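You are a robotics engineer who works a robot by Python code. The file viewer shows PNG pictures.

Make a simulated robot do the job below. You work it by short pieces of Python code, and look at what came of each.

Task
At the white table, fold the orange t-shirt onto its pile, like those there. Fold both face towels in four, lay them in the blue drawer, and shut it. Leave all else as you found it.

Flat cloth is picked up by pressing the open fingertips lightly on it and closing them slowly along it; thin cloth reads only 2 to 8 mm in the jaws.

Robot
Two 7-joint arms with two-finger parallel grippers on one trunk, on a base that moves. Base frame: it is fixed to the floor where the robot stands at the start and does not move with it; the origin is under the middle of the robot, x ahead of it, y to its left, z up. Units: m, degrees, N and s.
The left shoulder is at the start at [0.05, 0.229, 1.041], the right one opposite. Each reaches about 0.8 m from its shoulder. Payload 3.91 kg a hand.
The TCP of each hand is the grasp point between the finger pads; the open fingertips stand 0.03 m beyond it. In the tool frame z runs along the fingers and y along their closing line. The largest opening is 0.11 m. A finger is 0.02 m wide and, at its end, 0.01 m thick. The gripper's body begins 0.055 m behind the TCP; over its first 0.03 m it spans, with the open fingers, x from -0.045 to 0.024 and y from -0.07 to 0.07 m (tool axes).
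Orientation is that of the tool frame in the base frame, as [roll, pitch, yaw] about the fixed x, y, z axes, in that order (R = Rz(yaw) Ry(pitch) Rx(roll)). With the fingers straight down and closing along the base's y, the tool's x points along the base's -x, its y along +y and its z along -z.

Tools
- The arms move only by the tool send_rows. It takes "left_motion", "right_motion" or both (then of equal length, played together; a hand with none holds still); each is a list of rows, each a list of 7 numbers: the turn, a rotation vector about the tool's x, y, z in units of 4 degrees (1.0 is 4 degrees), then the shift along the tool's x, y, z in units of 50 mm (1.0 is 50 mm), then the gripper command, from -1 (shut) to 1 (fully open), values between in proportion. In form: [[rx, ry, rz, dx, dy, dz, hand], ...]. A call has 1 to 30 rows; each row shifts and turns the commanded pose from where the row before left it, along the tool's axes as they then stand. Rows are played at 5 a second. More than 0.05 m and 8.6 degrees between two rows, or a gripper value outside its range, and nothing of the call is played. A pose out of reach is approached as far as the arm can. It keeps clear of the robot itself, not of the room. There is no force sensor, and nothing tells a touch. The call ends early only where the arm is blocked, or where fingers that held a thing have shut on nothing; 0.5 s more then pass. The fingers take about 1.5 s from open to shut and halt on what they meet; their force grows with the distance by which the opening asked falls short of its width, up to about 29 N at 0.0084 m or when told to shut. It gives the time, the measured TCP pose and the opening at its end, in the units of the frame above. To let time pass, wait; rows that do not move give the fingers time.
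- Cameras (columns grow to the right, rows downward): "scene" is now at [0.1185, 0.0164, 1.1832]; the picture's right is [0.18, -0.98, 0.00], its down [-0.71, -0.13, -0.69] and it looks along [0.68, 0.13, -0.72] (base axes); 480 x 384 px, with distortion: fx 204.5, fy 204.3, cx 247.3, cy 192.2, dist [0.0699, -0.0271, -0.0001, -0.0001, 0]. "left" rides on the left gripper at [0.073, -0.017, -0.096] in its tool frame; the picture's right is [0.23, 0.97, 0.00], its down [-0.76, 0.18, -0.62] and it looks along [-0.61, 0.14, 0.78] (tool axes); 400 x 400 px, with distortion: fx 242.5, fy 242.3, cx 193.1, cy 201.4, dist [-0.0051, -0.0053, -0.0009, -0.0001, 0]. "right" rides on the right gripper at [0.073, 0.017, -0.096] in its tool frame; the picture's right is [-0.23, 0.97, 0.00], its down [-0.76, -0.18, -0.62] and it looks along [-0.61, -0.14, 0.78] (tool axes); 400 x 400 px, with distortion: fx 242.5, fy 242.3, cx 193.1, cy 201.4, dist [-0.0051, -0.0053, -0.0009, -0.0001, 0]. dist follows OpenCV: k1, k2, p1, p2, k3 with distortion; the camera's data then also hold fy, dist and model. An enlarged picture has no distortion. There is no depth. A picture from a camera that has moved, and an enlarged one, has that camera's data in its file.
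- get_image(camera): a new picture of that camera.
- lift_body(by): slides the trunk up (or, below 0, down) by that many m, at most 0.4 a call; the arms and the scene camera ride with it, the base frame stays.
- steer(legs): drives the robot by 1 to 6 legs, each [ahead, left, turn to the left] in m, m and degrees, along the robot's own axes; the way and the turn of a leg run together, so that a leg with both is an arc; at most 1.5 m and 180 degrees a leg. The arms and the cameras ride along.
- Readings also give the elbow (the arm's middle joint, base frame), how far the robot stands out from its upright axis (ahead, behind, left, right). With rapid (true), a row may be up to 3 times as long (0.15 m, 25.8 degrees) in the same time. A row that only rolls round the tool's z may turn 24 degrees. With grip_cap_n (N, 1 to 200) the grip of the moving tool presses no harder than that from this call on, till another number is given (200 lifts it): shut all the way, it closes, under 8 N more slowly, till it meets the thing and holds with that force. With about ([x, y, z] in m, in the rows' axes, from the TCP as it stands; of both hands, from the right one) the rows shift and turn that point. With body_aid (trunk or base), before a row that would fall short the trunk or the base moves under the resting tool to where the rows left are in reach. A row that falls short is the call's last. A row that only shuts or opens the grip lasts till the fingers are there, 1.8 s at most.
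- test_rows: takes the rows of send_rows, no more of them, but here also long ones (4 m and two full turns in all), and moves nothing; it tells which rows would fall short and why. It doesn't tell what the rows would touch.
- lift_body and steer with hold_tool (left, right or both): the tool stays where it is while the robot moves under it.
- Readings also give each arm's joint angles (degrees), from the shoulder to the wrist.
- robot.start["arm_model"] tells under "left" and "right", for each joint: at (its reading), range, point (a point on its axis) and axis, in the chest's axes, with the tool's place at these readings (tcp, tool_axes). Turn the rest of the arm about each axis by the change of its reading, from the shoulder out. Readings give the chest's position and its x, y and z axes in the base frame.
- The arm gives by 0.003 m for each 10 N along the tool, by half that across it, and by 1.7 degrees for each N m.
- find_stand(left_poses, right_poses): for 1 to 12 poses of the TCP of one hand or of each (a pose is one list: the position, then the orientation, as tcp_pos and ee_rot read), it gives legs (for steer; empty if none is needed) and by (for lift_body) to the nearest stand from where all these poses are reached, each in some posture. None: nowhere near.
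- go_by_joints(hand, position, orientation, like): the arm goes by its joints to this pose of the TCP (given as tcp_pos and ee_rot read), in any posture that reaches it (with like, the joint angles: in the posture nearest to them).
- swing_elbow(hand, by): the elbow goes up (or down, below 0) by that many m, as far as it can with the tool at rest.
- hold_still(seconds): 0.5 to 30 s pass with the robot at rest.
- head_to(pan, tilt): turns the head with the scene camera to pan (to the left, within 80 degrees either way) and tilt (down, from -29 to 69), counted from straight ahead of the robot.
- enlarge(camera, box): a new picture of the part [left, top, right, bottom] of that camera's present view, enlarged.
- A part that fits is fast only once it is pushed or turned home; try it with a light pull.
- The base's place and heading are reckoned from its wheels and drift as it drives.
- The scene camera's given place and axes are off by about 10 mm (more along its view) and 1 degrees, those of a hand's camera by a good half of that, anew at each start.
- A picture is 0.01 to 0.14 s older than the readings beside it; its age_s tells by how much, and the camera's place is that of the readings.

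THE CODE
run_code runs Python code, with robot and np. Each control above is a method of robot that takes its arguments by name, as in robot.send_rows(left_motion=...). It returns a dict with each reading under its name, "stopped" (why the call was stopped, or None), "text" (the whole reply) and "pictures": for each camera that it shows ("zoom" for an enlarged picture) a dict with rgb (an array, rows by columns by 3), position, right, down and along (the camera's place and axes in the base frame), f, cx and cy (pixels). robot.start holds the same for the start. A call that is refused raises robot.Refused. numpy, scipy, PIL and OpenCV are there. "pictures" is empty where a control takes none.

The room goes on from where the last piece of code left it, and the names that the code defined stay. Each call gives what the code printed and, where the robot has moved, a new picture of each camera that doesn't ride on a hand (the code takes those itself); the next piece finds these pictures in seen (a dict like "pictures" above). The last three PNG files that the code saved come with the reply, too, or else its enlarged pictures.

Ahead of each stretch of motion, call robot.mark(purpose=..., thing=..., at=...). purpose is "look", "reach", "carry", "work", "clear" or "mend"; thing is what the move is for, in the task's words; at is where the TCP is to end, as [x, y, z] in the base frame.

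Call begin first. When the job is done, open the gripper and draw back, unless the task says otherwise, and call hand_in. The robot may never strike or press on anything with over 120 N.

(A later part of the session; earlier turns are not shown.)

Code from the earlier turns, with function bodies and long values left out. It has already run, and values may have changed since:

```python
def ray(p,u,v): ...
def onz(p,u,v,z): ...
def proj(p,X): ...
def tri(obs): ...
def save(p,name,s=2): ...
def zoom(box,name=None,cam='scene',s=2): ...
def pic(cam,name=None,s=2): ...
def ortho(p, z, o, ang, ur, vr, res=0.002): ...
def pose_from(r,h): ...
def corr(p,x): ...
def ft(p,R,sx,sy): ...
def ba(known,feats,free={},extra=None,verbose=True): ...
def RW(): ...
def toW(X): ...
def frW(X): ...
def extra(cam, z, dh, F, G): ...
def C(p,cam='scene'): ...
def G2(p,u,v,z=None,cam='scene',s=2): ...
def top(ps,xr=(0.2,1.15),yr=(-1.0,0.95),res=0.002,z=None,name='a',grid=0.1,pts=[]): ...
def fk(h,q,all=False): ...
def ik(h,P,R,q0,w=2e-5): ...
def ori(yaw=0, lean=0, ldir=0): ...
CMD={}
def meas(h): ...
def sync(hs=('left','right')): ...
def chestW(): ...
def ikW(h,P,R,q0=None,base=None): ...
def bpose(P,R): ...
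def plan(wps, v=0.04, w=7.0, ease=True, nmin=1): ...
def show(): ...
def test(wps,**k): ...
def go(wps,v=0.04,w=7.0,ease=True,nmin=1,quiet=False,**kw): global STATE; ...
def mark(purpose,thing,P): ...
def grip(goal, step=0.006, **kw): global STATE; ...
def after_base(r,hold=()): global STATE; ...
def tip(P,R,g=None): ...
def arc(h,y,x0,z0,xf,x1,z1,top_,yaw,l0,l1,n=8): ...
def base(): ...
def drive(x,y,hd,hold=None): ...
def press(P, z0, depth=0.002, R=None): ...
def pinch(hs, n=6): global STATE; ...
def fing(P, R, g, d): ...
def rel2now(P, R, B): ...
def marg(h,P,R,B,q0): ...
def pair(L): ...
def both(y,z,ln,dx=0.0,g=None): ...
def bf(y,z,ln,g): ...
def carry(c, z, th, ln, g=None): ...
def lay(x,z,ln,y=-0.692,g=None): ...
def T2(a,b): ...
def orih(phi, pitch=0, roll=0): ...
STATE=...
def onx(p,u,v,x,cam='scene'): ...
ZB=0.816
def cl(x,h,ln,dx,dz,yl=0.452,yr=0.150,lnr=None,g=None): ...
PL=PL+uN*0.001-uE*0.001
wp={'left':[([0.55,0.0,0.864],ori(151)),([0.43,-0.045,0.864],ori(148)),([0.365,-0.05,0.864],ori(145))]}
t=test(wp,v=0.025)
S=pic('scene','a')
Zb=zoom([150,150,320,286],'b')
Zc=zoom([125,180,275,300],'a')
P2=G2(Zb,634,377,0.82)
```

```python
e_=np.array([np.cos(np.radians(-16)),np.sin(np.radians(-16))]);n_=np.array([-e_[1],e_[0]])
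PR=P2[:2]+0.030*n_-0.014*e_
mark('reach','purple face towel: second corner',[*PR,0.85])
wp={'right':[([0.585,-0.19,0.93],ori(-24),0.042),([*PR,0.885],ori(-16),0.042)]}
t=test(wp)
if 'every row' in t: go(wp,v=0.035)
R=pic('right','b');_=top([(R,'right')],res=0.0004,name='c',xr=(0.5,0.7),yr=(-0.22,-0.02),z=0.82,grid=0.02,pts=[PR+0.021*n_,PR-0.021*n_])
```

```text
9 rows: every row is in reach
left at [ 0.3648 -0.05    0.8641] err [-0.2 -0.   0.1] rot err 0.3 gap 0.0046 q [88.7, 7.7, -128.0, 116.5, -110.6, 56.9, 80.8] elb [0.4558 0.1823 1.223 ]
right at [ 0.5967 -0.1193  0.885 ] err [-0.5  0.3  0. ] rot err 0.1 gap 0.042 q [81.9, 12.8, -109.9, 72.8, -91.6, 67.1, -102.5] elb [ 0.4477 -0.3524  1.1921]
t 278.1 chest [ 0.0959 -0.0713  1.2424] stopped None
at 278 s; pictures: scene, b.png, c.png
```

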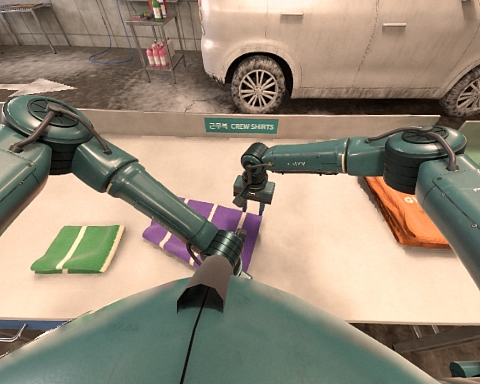

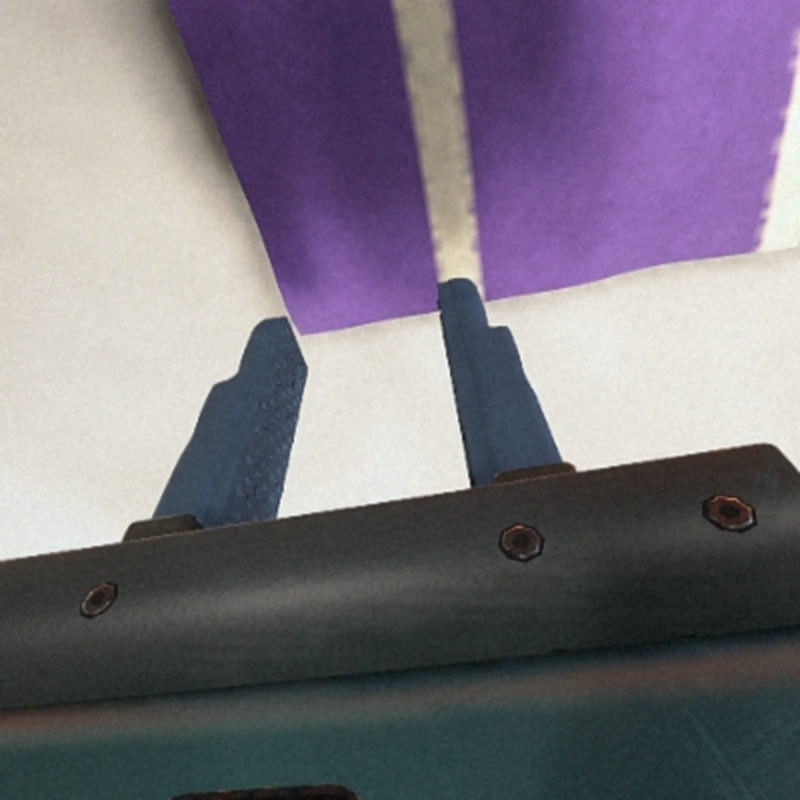

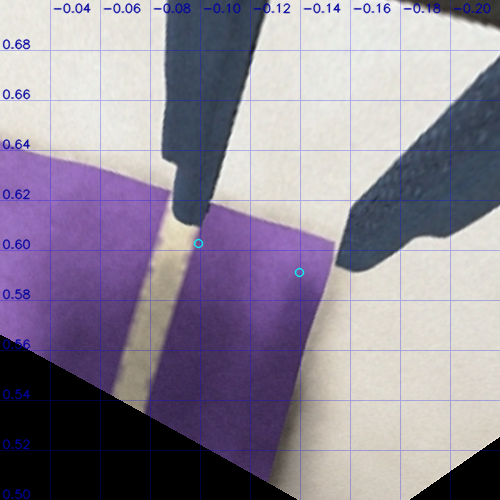

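```python
PR=PR+0.001*e_
press({'right':PR},{'right':0.848})
pinch(['right'],n=2)
ok=STATE['right_finger_gap']>0.002
def hold2(c,z,th,ln,hw,dyawL=0):
    u=np.array([np.cos(np.radians(th)),np.sin(np.radians(th))])   # left -> right
    return tip([*(np.array(c)-hw*u),z+0.003],ori(180+th+dyawL,ln,th+90)),tip([*(np.array(c)+hw*u),z],ori(th,ln,th+90))
pl_=CMD['left'][0][:2];c0=(pl_+PR)/2;hw=np.linalg.norm(PR-pl_)/2;th=np.degrees(np.arctan2(*(PR-pl_)[::-1]));print(c0,hw,th)
Lw=[hold2(c0+[0.005,0.0],0.87,th-2,0,hw,-16),hold2([0.51,-0.07],1.0,-38,3,hw,-8),hold2([0.56,-0.075],1.13,-68,10,hw+0.001,-2),hold2([0.60,-0.08],1.185,-90,17,hw+0.002)]
t=test(pair(Lw),v=0.028,w=5)
mark('work','purple face towel: lift and spread it',[0.60,0.045,1.21])
if ok and 'every row' in t: go(pair(Lw),v=0.028,w=5)
S=pic('scene','a');Zb=zoom([150,60,340,220],'b');L=pic('left','c')
```

```text
{'right': (np.float64(0.849), np.float64(0.001))}
{'right': (np.float64(0.8483), np.float64(0.0028))}
left at [ 0.3644 -0.0501  0.8643] err [-0.6 -0.1  0.3] rot err 0.3 gap 0.0046 q [88.7, 7.7, -128.0, 116.5, -110.6, 56.9, 80.8] elb [0.4558 0.1823 1.223 ]
right at [ 0.598  -0.1201  0.8484] err [-0.2 -0.3  2.9] rot err 0.3 gap 0.0042 q [77.7, 10.9, -110.9, 67.8, -93.2, 64.0, -104.3] elb [ 0.4441 -0.3417  1.1701]
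t 282.1 chest [ 0.0951 -0.0715  1.2424] stopped None
[ 0.4816 -0.0849] 0.12167869769754562 -16.68208443211541
20 rows: every row is in reach
left at [0.5901 0.0434 1.2165] err [-1.1 -0.2 -0.2] rot err 0.1 gap 0.0042 q [122.6, 31.4, -103.9, 97.0, -77.4, 83.0, -26.4] elb [0.3819 0.3012 1.3851]
right at [ 0.5915 -0.2037  1.2136] err [ 0.3 -0.1 -0.1] rot err 0.1 gap 0.0038 q [118.5, 34.2, -99.0, 97.8, -80.9, 86.2, -27.6] elb [ 0.381  -0.4595  1.3651]
t 286.6 chest [ 0.0955 -0.0712  1.2407] stopped None
at 289 s; pictures: scene, a.png, b.png, c.png
```

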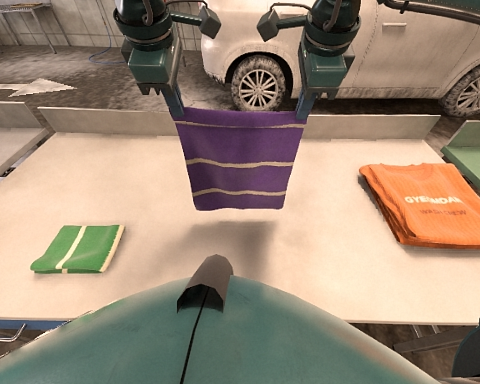

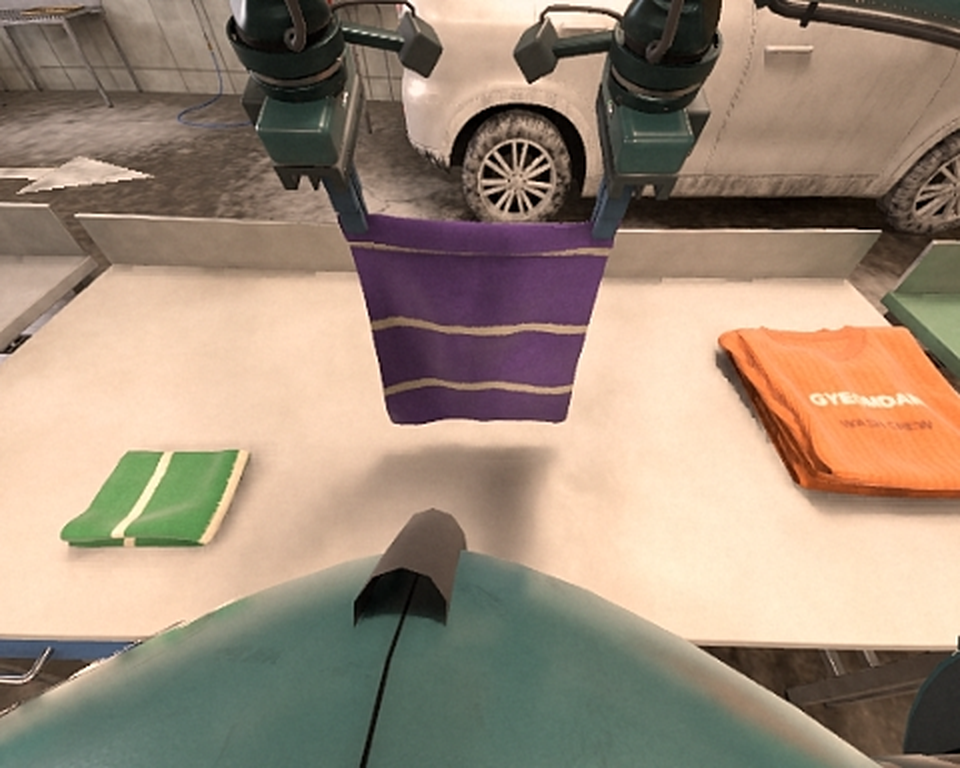

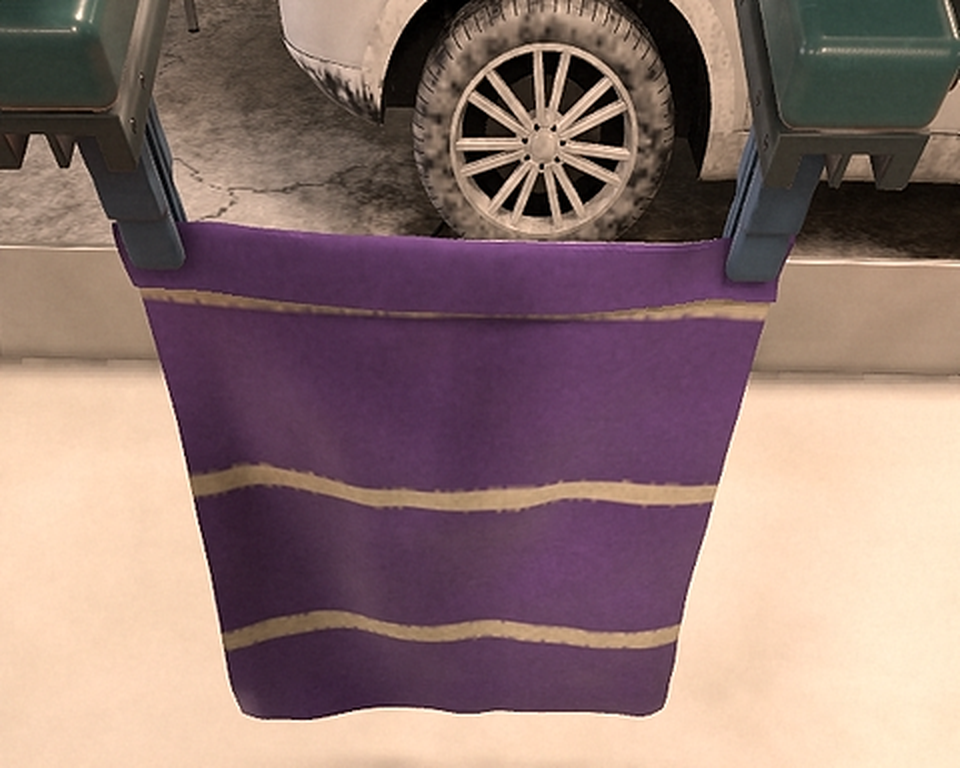

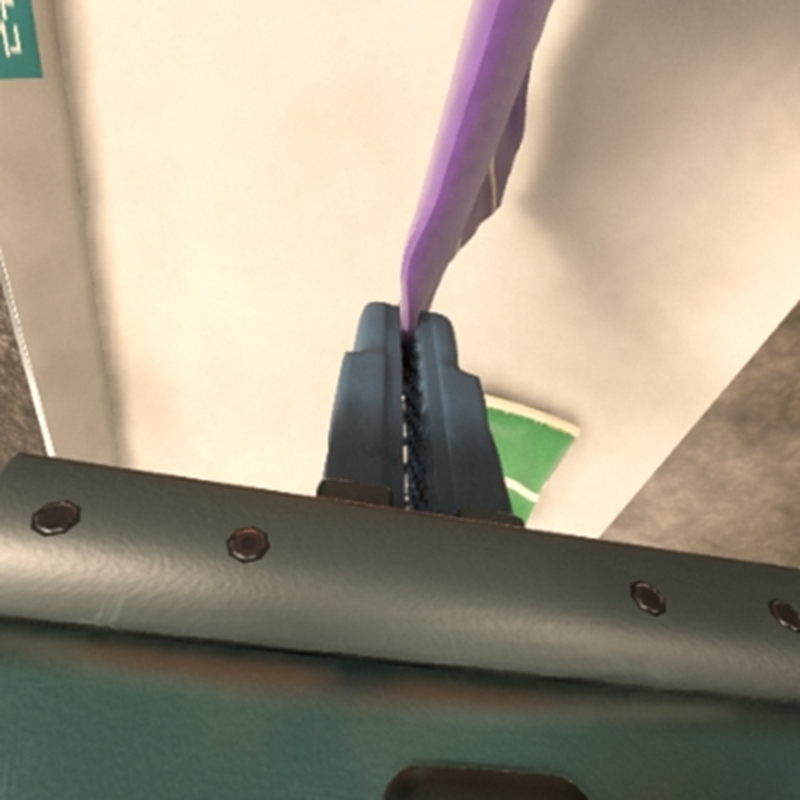

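```python
for x in (0.60,0.62): print(onx(Zb,238,712,x),onx(Zb,664,708,x),onx(Zb,145,300,x),onx(Zb,766,320,x))
def cl2(x,h,ln,g=None,yc=-0.08,hw=0.1235): return tip([x,yc+hw,ZB+0.003+h],ori(90,ln),g),tip([x,yc-hw,ZB+h],ori(-90,ln),g)
W1=[cl2(0.655,0.345,18),cl2(0.665,0.305,18),cl2(0.615,0.272,18),cl2(0.51,0.205,15),cl2(0.395,0.13,6)]
mark('work','purple face towel: fold in half',[0.55,0.04,0.865])
t=test(pair(W1),v=0.02)
if 'every row' in t: go(pair(W1),v=[0.025,0.018,0.016,0.022,0.02])
S=pic('scene','a');Zb=zoom([150,170,340,322],'b');_=top([S,Zb],res=0.0008,name='c',xr=(0.3,0.75),yr=(-0.35,0.25),z=0.82,grid=0.05)
```

```text
[0.6    0.0671 0.8639] [ 0.6    -0.2139  0.8713] [0.6    0.0575 1.1625] [ 0.6    -0.2164  1.1572]
[0.62   0.0747 0.8372] [ 0.62   -0.2204  0.8449] [0.62   0.0646 1.1508] [ 0.62   -0.2229  1.1452]
23 rows: every row is in reach
left at [0.3914 0.0431 0.9788] err [-0.5 -0.4 -0. ] rot err 0.5 gap 0.0042 q [103.0, 33.8, -120.9, 136.8, -106.7, 67.3, 15.2] elb [0.4101 0.3143 1.292 ]
right at [ 0.3918 -0.2039  0.9754] err [-0.  -0.4 -0.4] rot err 0.4 gap 0.0038 q [97.7, 39.8, -117.0, 137.4, -108.8, 71.6, 10.3] elb [ 0.3919 -0.4861  1.2669]
t 294.6 chest [ 0.0956 -0.0715  1.2425] stopped None
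at 295 s; pictures: scene, a.png, b.png, c.png
```

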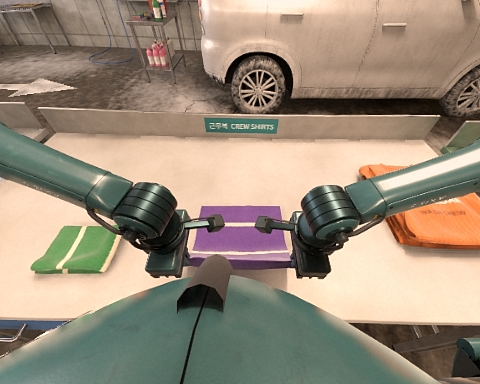

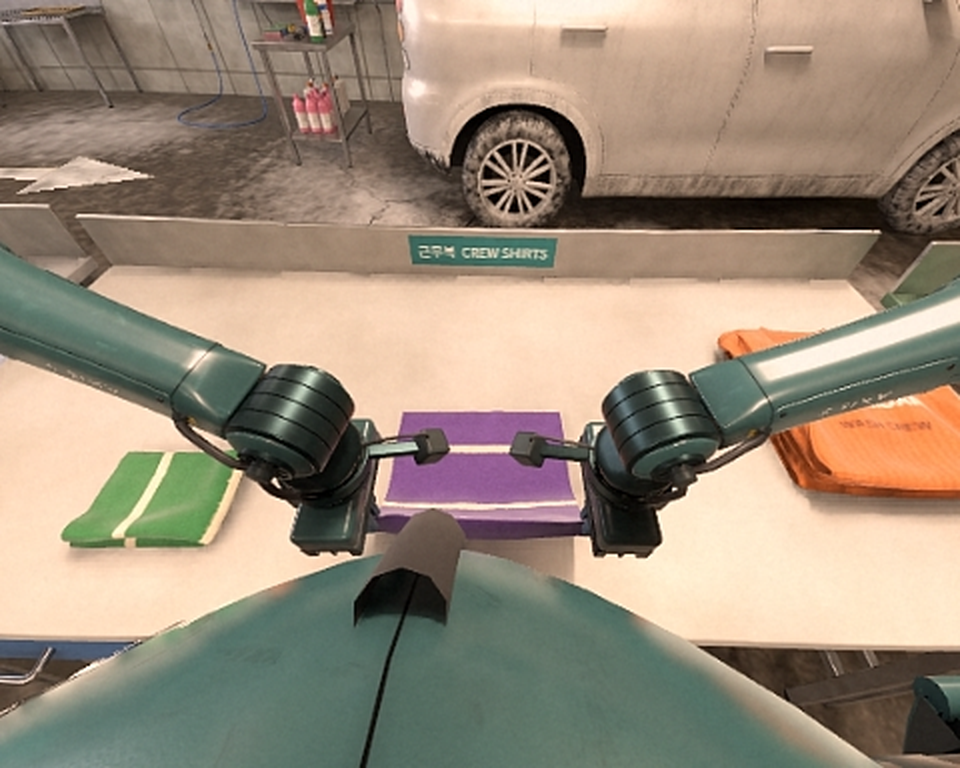

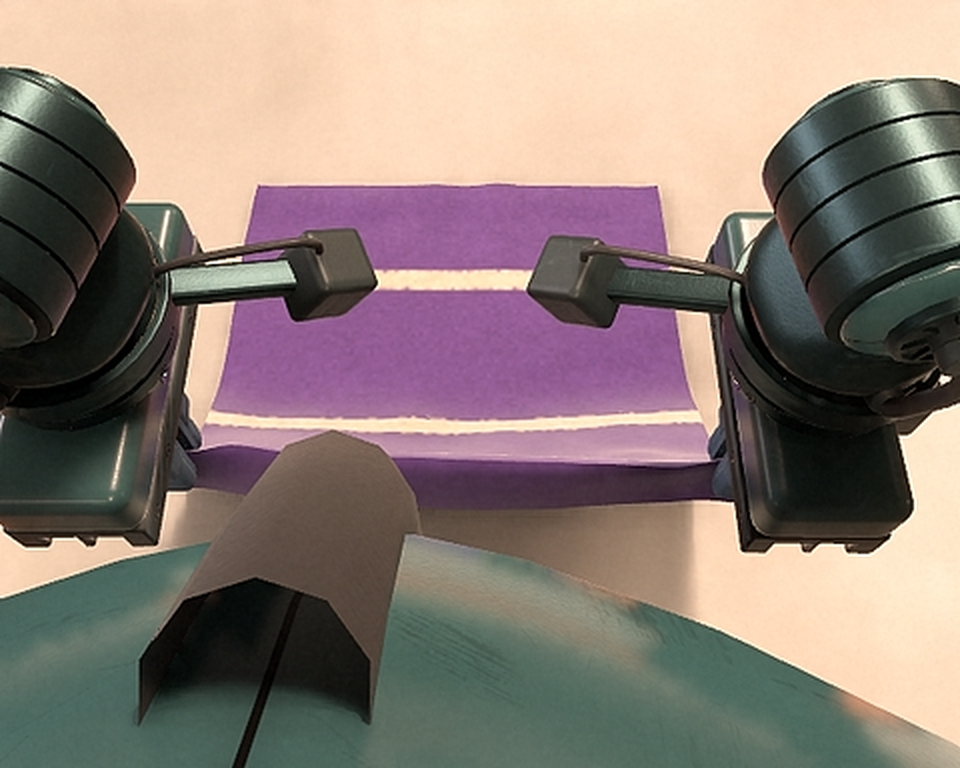

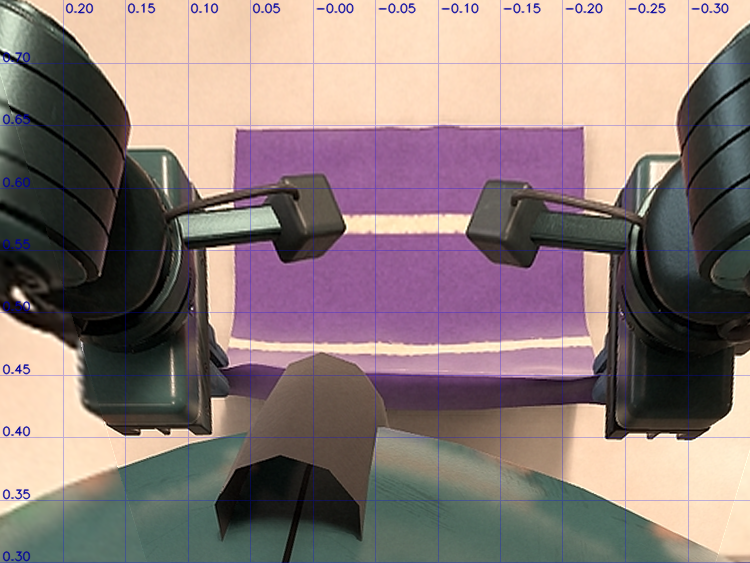

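```python
print(G2(Zb,258,186,0.82),G2(Zb,657,187,0.82))
for ln in (-36,-33,-30,-27,-24):
    W2=[cl2(0.435,0.118,ln*0.15,yc=-0.079),cl2(0.50,0.10,ln*0.5,yc=-0.078),cl2(0.56,0.062,ln*0.85,yc=-0.0775),cl2(0.588,0.025,ln,yc=-0.0775)]
    t=test(pair(W2),v=0.018)
    if 'every row' in t: go(pair(W2),v=0.018);break
print(ln)
S=pic('scene');Zb=zoom([160,150,330,286],'a');L=pic('left','b');R=pic('right','c')
```

```text
[0.6458 0.0605 0.82  ] [ 0.6472 -0.2165  0.82  ]
16 rows: left hand would fall short: row 16 (row 16: the arm is stretched; short by 0.009 m and 1.0 degrees; the last pose is in reach with the trunk moved by -0.05 m; with body_aid the robot looks for a place from which the rows are in reach)
right hand would fall short: row 16 (row 16: the arm is stretched; short by 0.01 m and 1.0 degrees; the last pose is in reach with the trunk moved by -0.05 m; with body_aid the robot looks for a place from which the rows are in reach)
16 rows: every row is in reach
left at [0.6043 0.0451 0.8684] err [-0.  -0.9 -0.8] rot err 0.3 gap 0.0042 q [72.3, -3.0, -112.6, 16.1, -63.2, 98.2, -71.7] elb [0.4383 0.1217 1.1399]
right at [ 0.6044 -0.2006  0.8657] err [ 0.1  0.4 -0.5] rot err 0.1 gap 0.0038 q [70.9, -4.5, -109.3, 11.1, -67.6, 99.8, -75.2] elb [ 0.4333 -0.2586  1.1331]
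t 298.6 chest [ 0.0957 -0.0713  1.2406] stopped None
-33
at 299 s; pictures: scene, a.png, b.png, c.png
```

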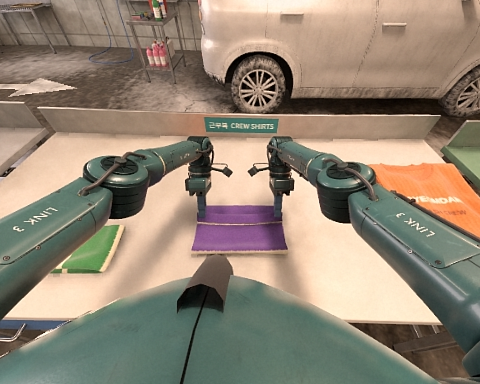

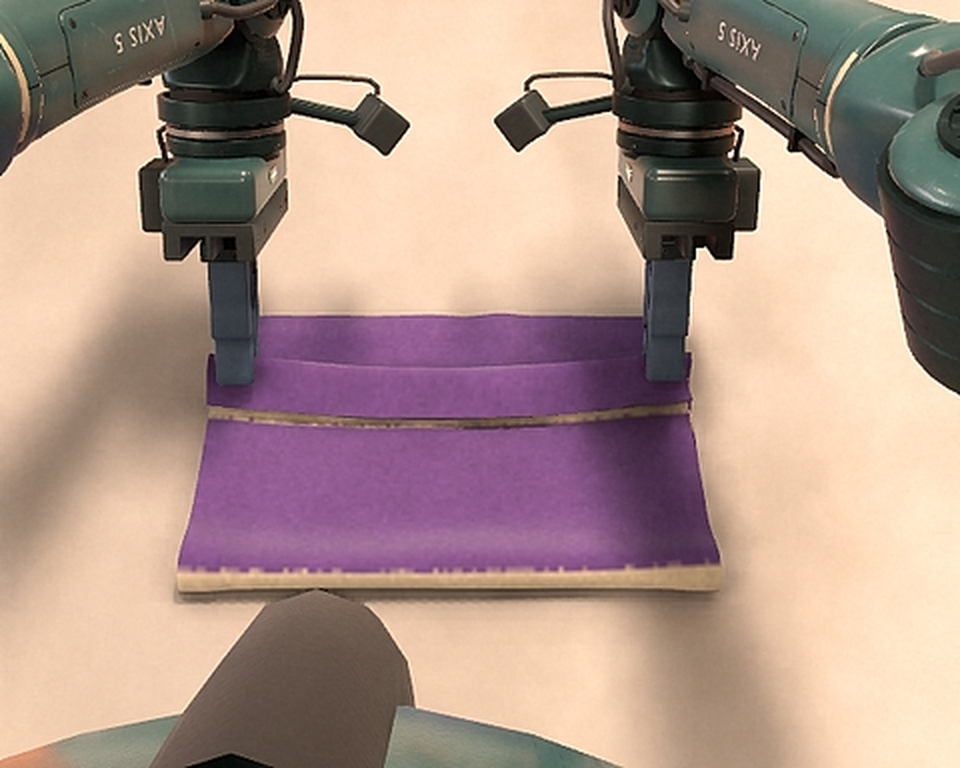

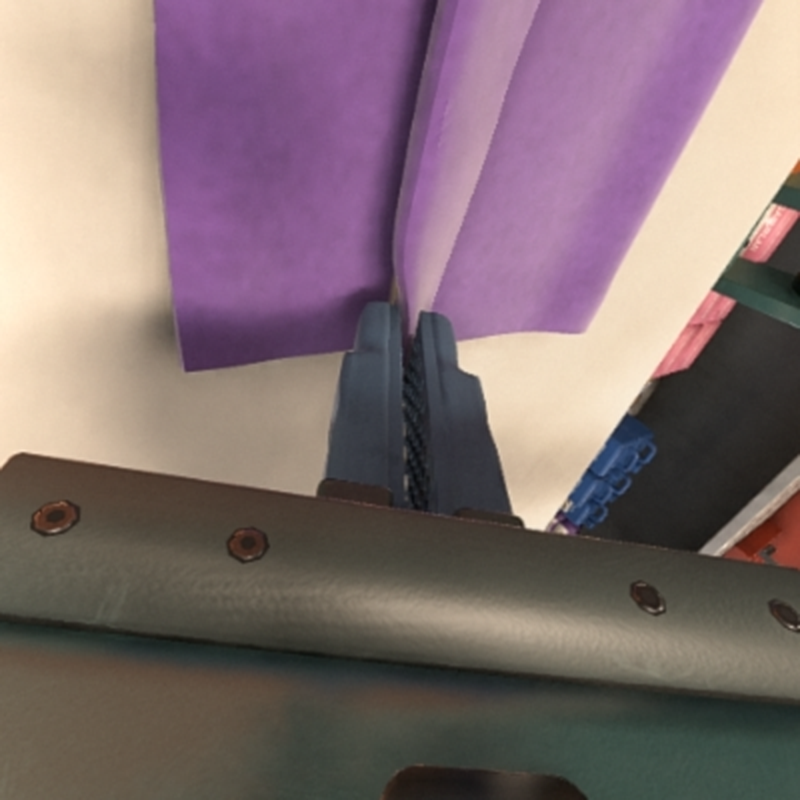

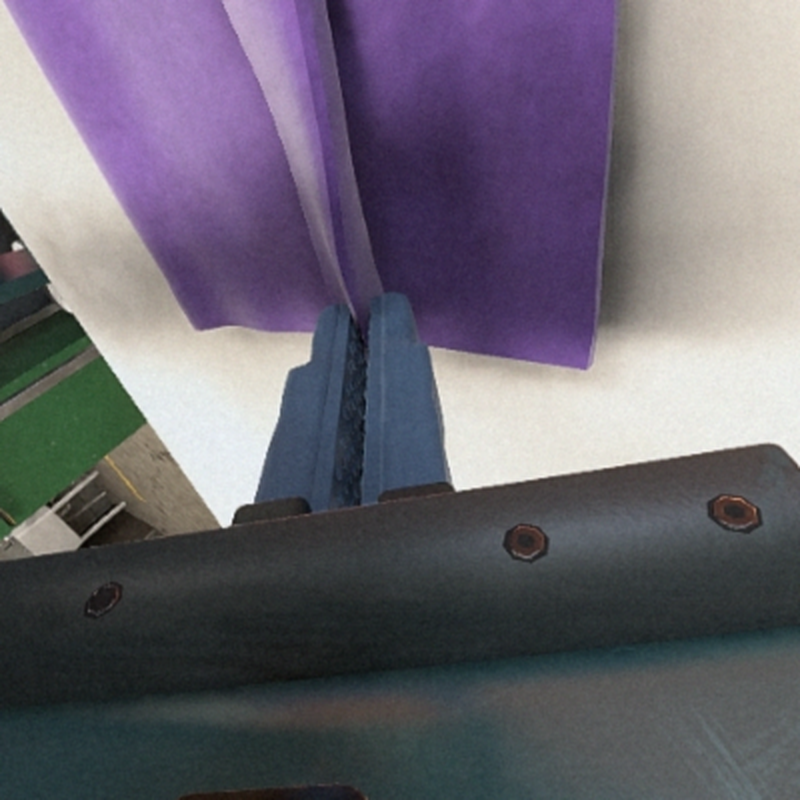

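```python
mark('clear','purple face towel, folded in half',[0.59,0.045,0.90])
W3=[cl2(0.588,0.031,-30,0.04,yc=-0.0775),cl2(0.596,0.046,-16,0.07,yc=-0.0775),cl2(0.595,0.062,-5,0.08,yc=-0.0775)]
t=test(pair(W3),v=0.012)
if 'every row' in t: go(pair(W3),v=0.012)
S=pic('scene');Zb=zoom([160,150,330,286],'a');L=pic('left','b');_=top([S,Zb],res=0.0008,name='c',xr=(0.35,0.75),yr=(-0.35,0.2),z=0.826,grid=0.05)
```

```text
8 rows: every row is in reach
left at [0.5974 0.0462 0.9105] err [-0.2  0.2 -0.4] rot err 0.2 gap 0.0801 q [91.0, 21.2, -118.6, 77.6, -78.0, 65.7, -37.2] elb [0.4425 0.2522 1.235 ]
right at [ 0.597  -0.2019  0.9075] err [-0.6 -0.9 -0.4] rot err 0.3 gap 0.0801 q [88.4, 23.6, -114.9, 78.1, -81.8, 67.6, -38.2] elb [ 0.4352 -0.4096  1.2229]
t 300.6 chest [ 0.0957 -0.0716  1.2399] stopped None
at 301 s; pictures: scene, a.png, b.png, c.png
```

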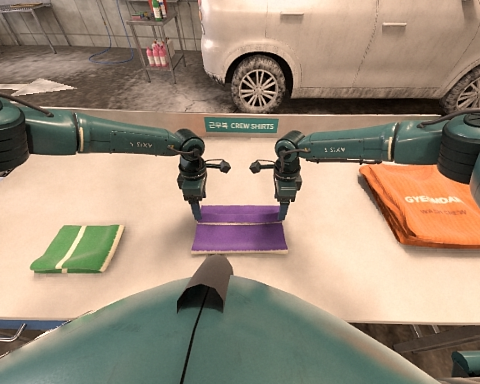

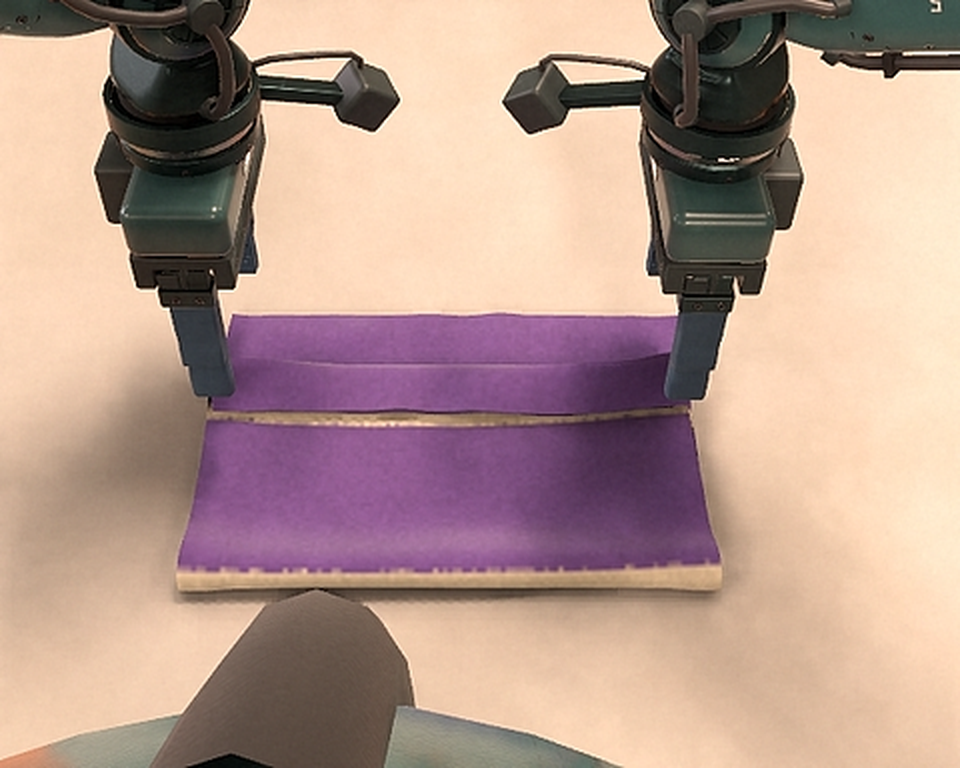

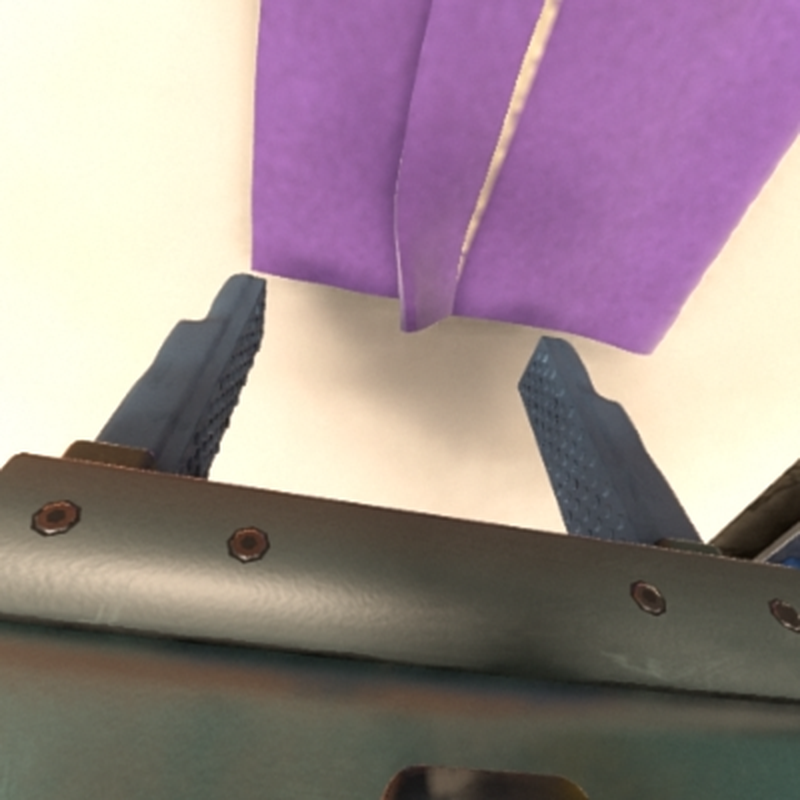

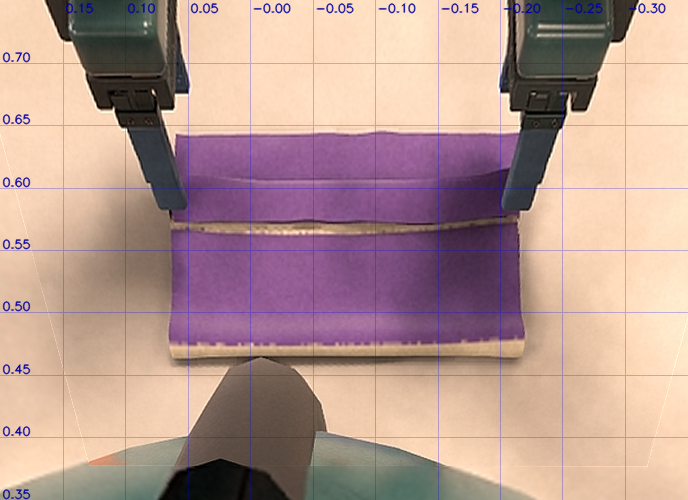

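```python
def br(x,z,ln,g): return fing([x,0.040,z+0.004],ori(90,ln),g,[-1,0,0]),fing([x,-0.195,z],ori(-90,ln),g,[-1,0,0])
W4=[br(0.553,0.845,6,0.075),br(0.555,0.8275,10,0.072),br(0.595,0.8275,12,0.066),br(0.632,0.829,14,0.06),br(0.65,0.85,14,0.055)]
mark('work','purple face towel: smooth the curled edge',[0.67,0.04,0.88])
t=test(pair(W4),v=0.014)
if 'every row' in t: go(pair(W4),v=0.014)
S=pic('scene');Zb=zoom([160,150,330,286],'a');L=pic('left','b');_=top([S,Zb],res=0.0008,name='c',xr=(0.35,0.75),yr=(-0.35,0.2),z=0.826,grid=0.05)
```

```text
12 rows: every row is in reach
left at [0.6689 0.0401 0.889 ] err [-0.5  0.1 -0.8] rot err 0.3 gap 0.0553 q [88.8, 17.1, -122.1, 71.2, -93.6, 51.3, -30.0] elb [0.4477 0.2314 1.2251]
right at [ 0.6689 -0.1953  0.8854] err [-0.5 -0.3 -0.4] rot err 0.4 gap 0.0553 q [85.6, 19.6, -116.9, 71.1, -97.6, 53.7, -32.3] elb [ 0.4414 -0.3891  1.2101]
t 303.6 chest [ 0.0958 -0.0715  1.2417] stopped None
at 304 s; pictures: scene, a.png, b.png, c.png
```

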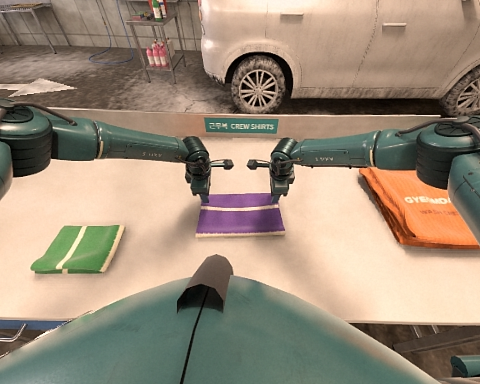

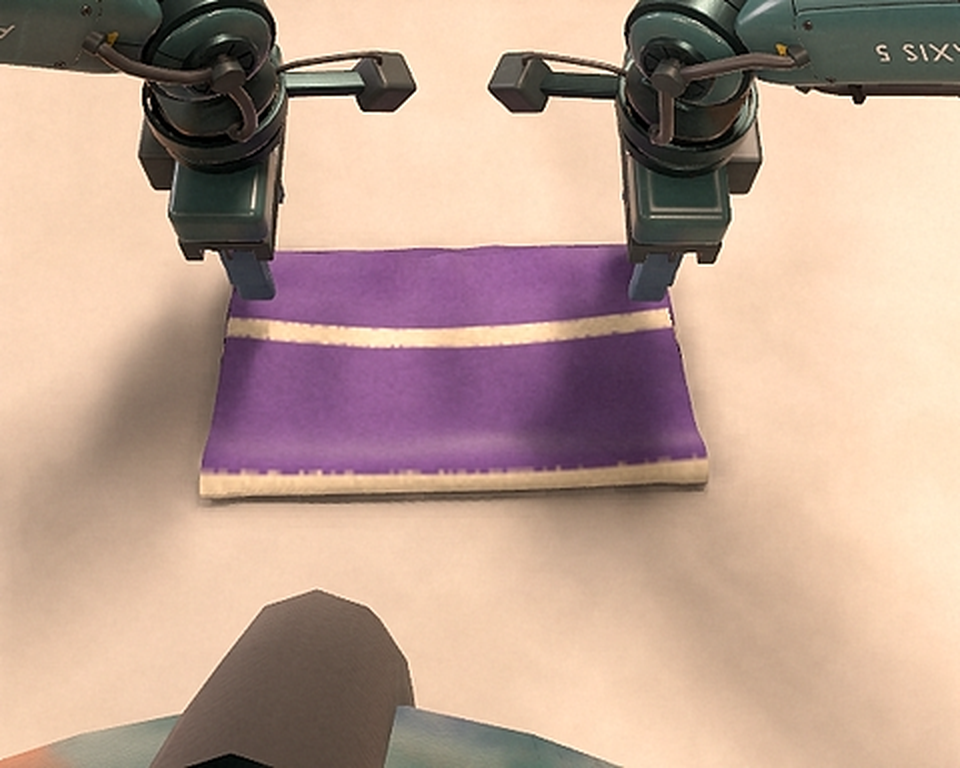

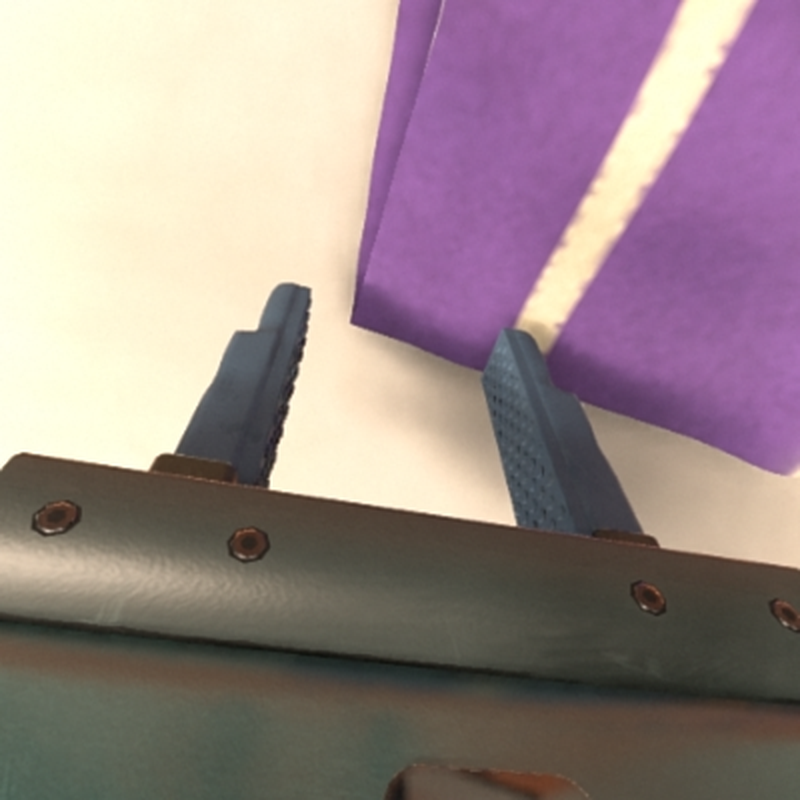

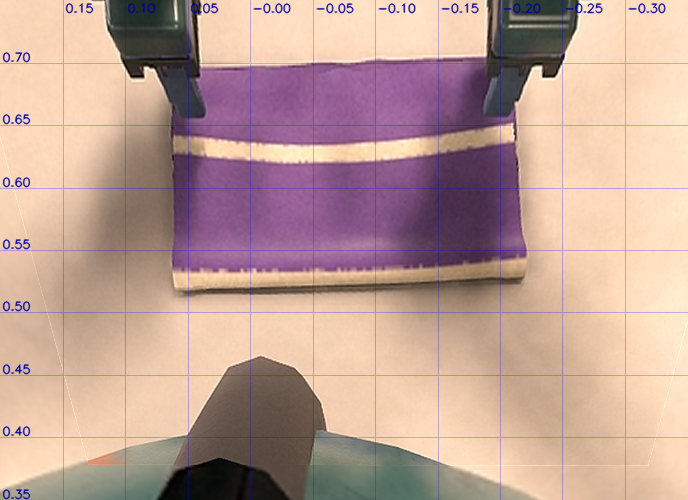

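```python
print([G2(Zb,u,v,0.826) for u,v in [(200,497),(708,484),(672,312),(226,325)]])
B=[0.105,0.04,1.24,0]
PR=np.array([0.615,-0.180])
TR=rel2now([PR[0],PR[1],0.90],ori(2),B)
mark('reach','purple face towel: right end',[*PR,0.855])
wp={'right':[([0.65,-0.24,0.915],ori(-50,6),0.046),(*TR,0.046)],'left':[([0.60,0.10,0.95],ori(80,5),0.06),([0.48,0.20,1.0],ori(60),0.06)]}
t=test(wp,w=8)
if 'every row' in t:
    go(wp,w=8,quiet=True);drive(*B[:2],0)
S=pic('scene');R=pic('right','b');_=top([S,(R,'right')],res=0.0005,name='c',xr=(0.45,0.75),yr=(-0.3,0.1),z=0.826,grid=0.02)
```

```text
[array([0.5181, 0.0596, 0.826 ]), array([ 0.5272, -0.2195,  0.826 ]), array([ 0.6479, -0.2128,  0.826 ]), array([0.6356, 0.0623, 0.826 ])]
14 rows: every row is in reach
left at [0.4922 0.3113 0.9991] err [0. 0. 0.] rot err 0.0 gap 0.0584 q [109.9, 62.1, -124.0, 120.0, -89.8, 71.3, -64.6] elb [0.3164 0.5354 1.2851]
right at [ 0.6157 -0.1792  0.8995] err [0. 0. 0.] rot err 0.0 gap 0.0462 q [88.7, 35.7, -116.6, 82.1, -86.7, 62.8, -136.7] elb [ 0.4143 -0.3563  1.2261]
t 308.8 chest [0.107  0.043  1.2409] stopped None
[0.2034, -0.2912, -24.9] [-0.461, 0.042]
base (np.float64(0.10830977971180661), np.float64(0.041337290897928064), np.float64(-0.3999999999999986))
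at 309 s; pictures: scene, b.png, c.png
```

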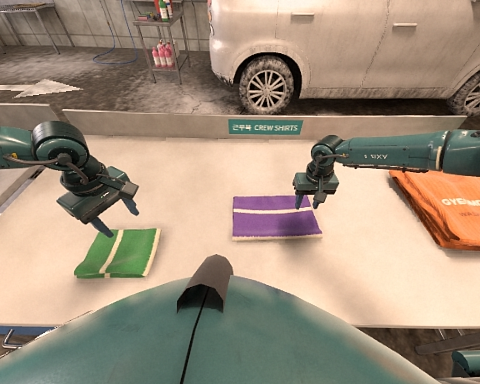

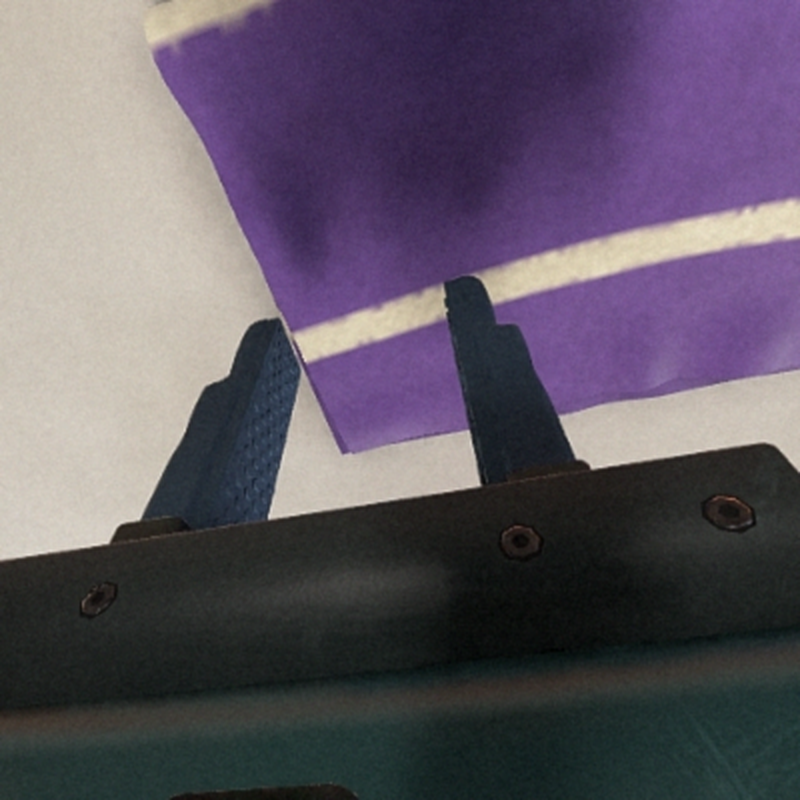

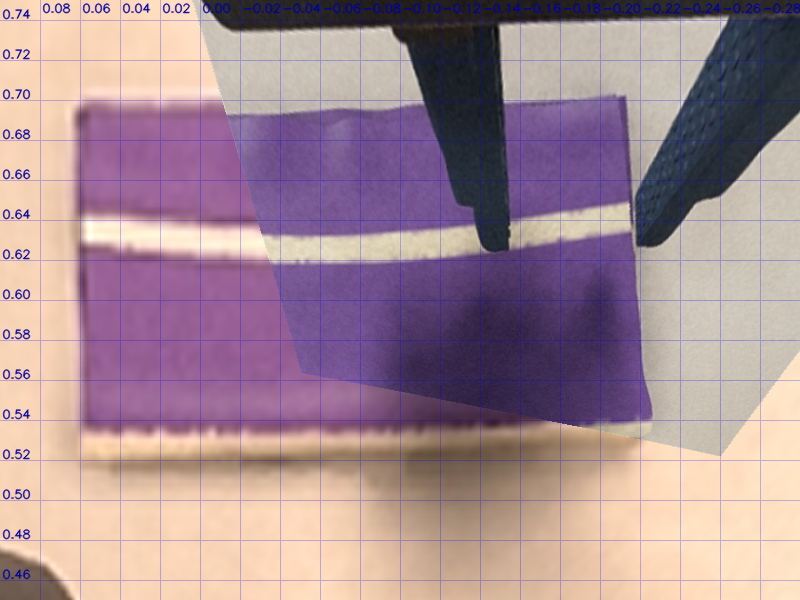

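```python
import inspect
show()
S=pic('scene','S_a')
R=pic('right','R_a')
top([S,(R,'right')],name='top_a',xr=(0.3,0.9),yr=(-0.4,0.55),z=0.825)
```

```text
left at [0.4922 0.3113 0.9991] err [0. 0. 0.] rot err 0.0 gap 0.0584 q [109.9, 62.1, -124.0, 120.0, -89.8, 71.3, -64.6] elb [0.3164 0.5354 1.2851]
right at [ 0.6157 -0.1792  0.8995] err [0. 0. 0.] rot err 0.0 gap 0.0462 q [88.7, 35.7, -116.6, 82.1, -86.7, 62.8, -136.7] elb [ 0.4143 -0.3563  1.2261]
t 308.8 chest [0.107  0.043  1.2409] stopped None
at 309 s; pictures: S_a.png, R_a.png, top_a.png
```

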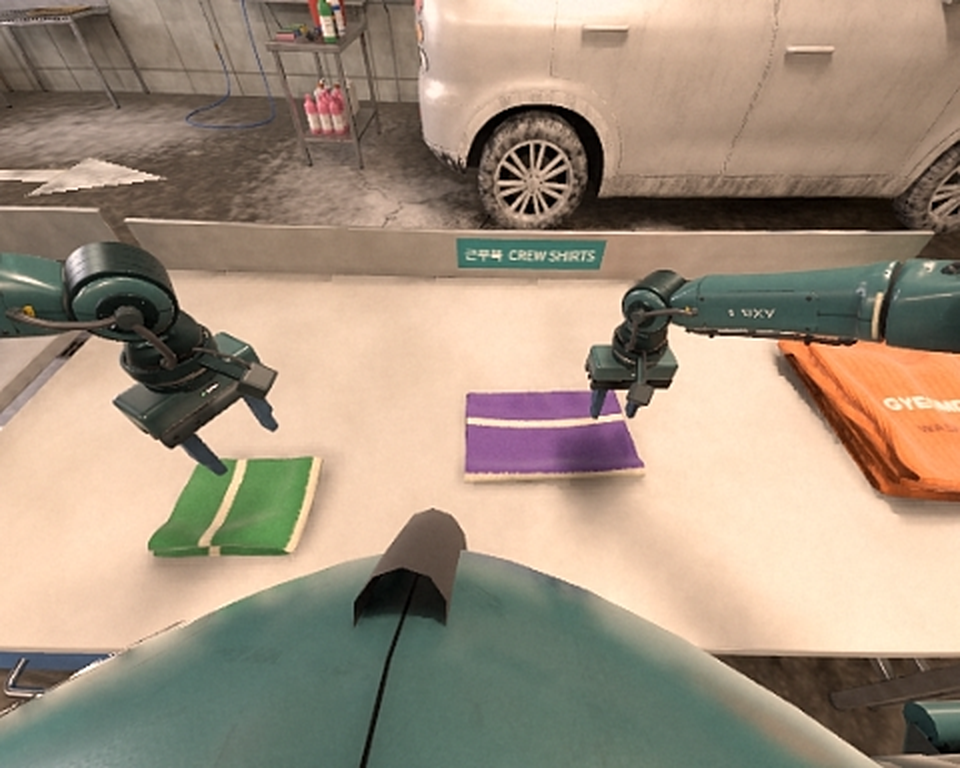

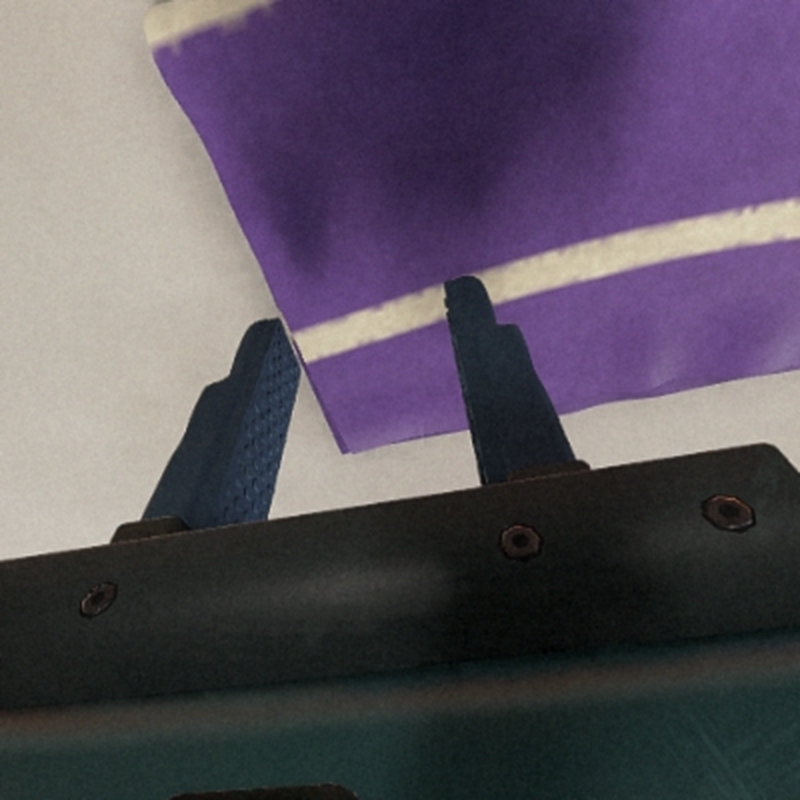

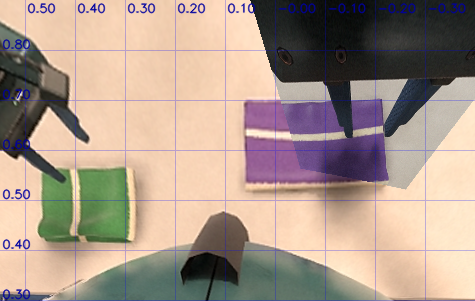

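```python
PR=np.array([0.613,-0.183])
mark('reach','purple face towel',[PR[0],PR[1],0.851])
press({'right':PR},{'right':0.853})
pinch(['right'],n=2)
show()
S=pic('scene','S_b'); R=pic('right','R_b')
```

```text
{'right': (np.float64(0.8534), np.float64(0.0004))}
{'right': (np.float64(0.8524), np.float64(0.0019))}
left at [0.4922 0.3114 0.9993] err [-0.1  0.2  0.2] rot err 0.0 gap 0.0584 q [109.9, 62.1, -124.0, 120.0, -89.8, 71.3, -64.6] elb [0.3164 0.5365 1.2851]
right at [ 0.6136 -0.1819  0.8522] err [0.6 1.1 1.7] rot err 0.2 gap 0.0101 q [82.9, 33.9, -117.1, 77.4, -88.7, 58.3, -138.0] elb [ 0.4169 -0.3474  1.1991]
t 312.8 chest [0.1067 0.0434 1.2409] stopped None
left at [0.4922 0.3114 0.9993] err [-0.1  0.2  0.2] rot err 0.0 gap 0.0584 q [109.9, 62.1, -124.0, 120.0, -89.8, 71.3, -64.6] elb [0.3164 0.5365 1.2851]
right at [ 0.6136 -0.1819  0.8522] err [0.6 1.1 1.7] rot err 0.2 gap 0.0101 q [82.9, 33.9, -117.1, 77.4, -88.7, 58.3, -138.0] elb [ 0.4169 -0.3474  1.1991]
t 312.8 chest [0.1067 0.0434 1.2409] stopped None
at 313 s; pictures: scene, S_b.png, R_b.png
```

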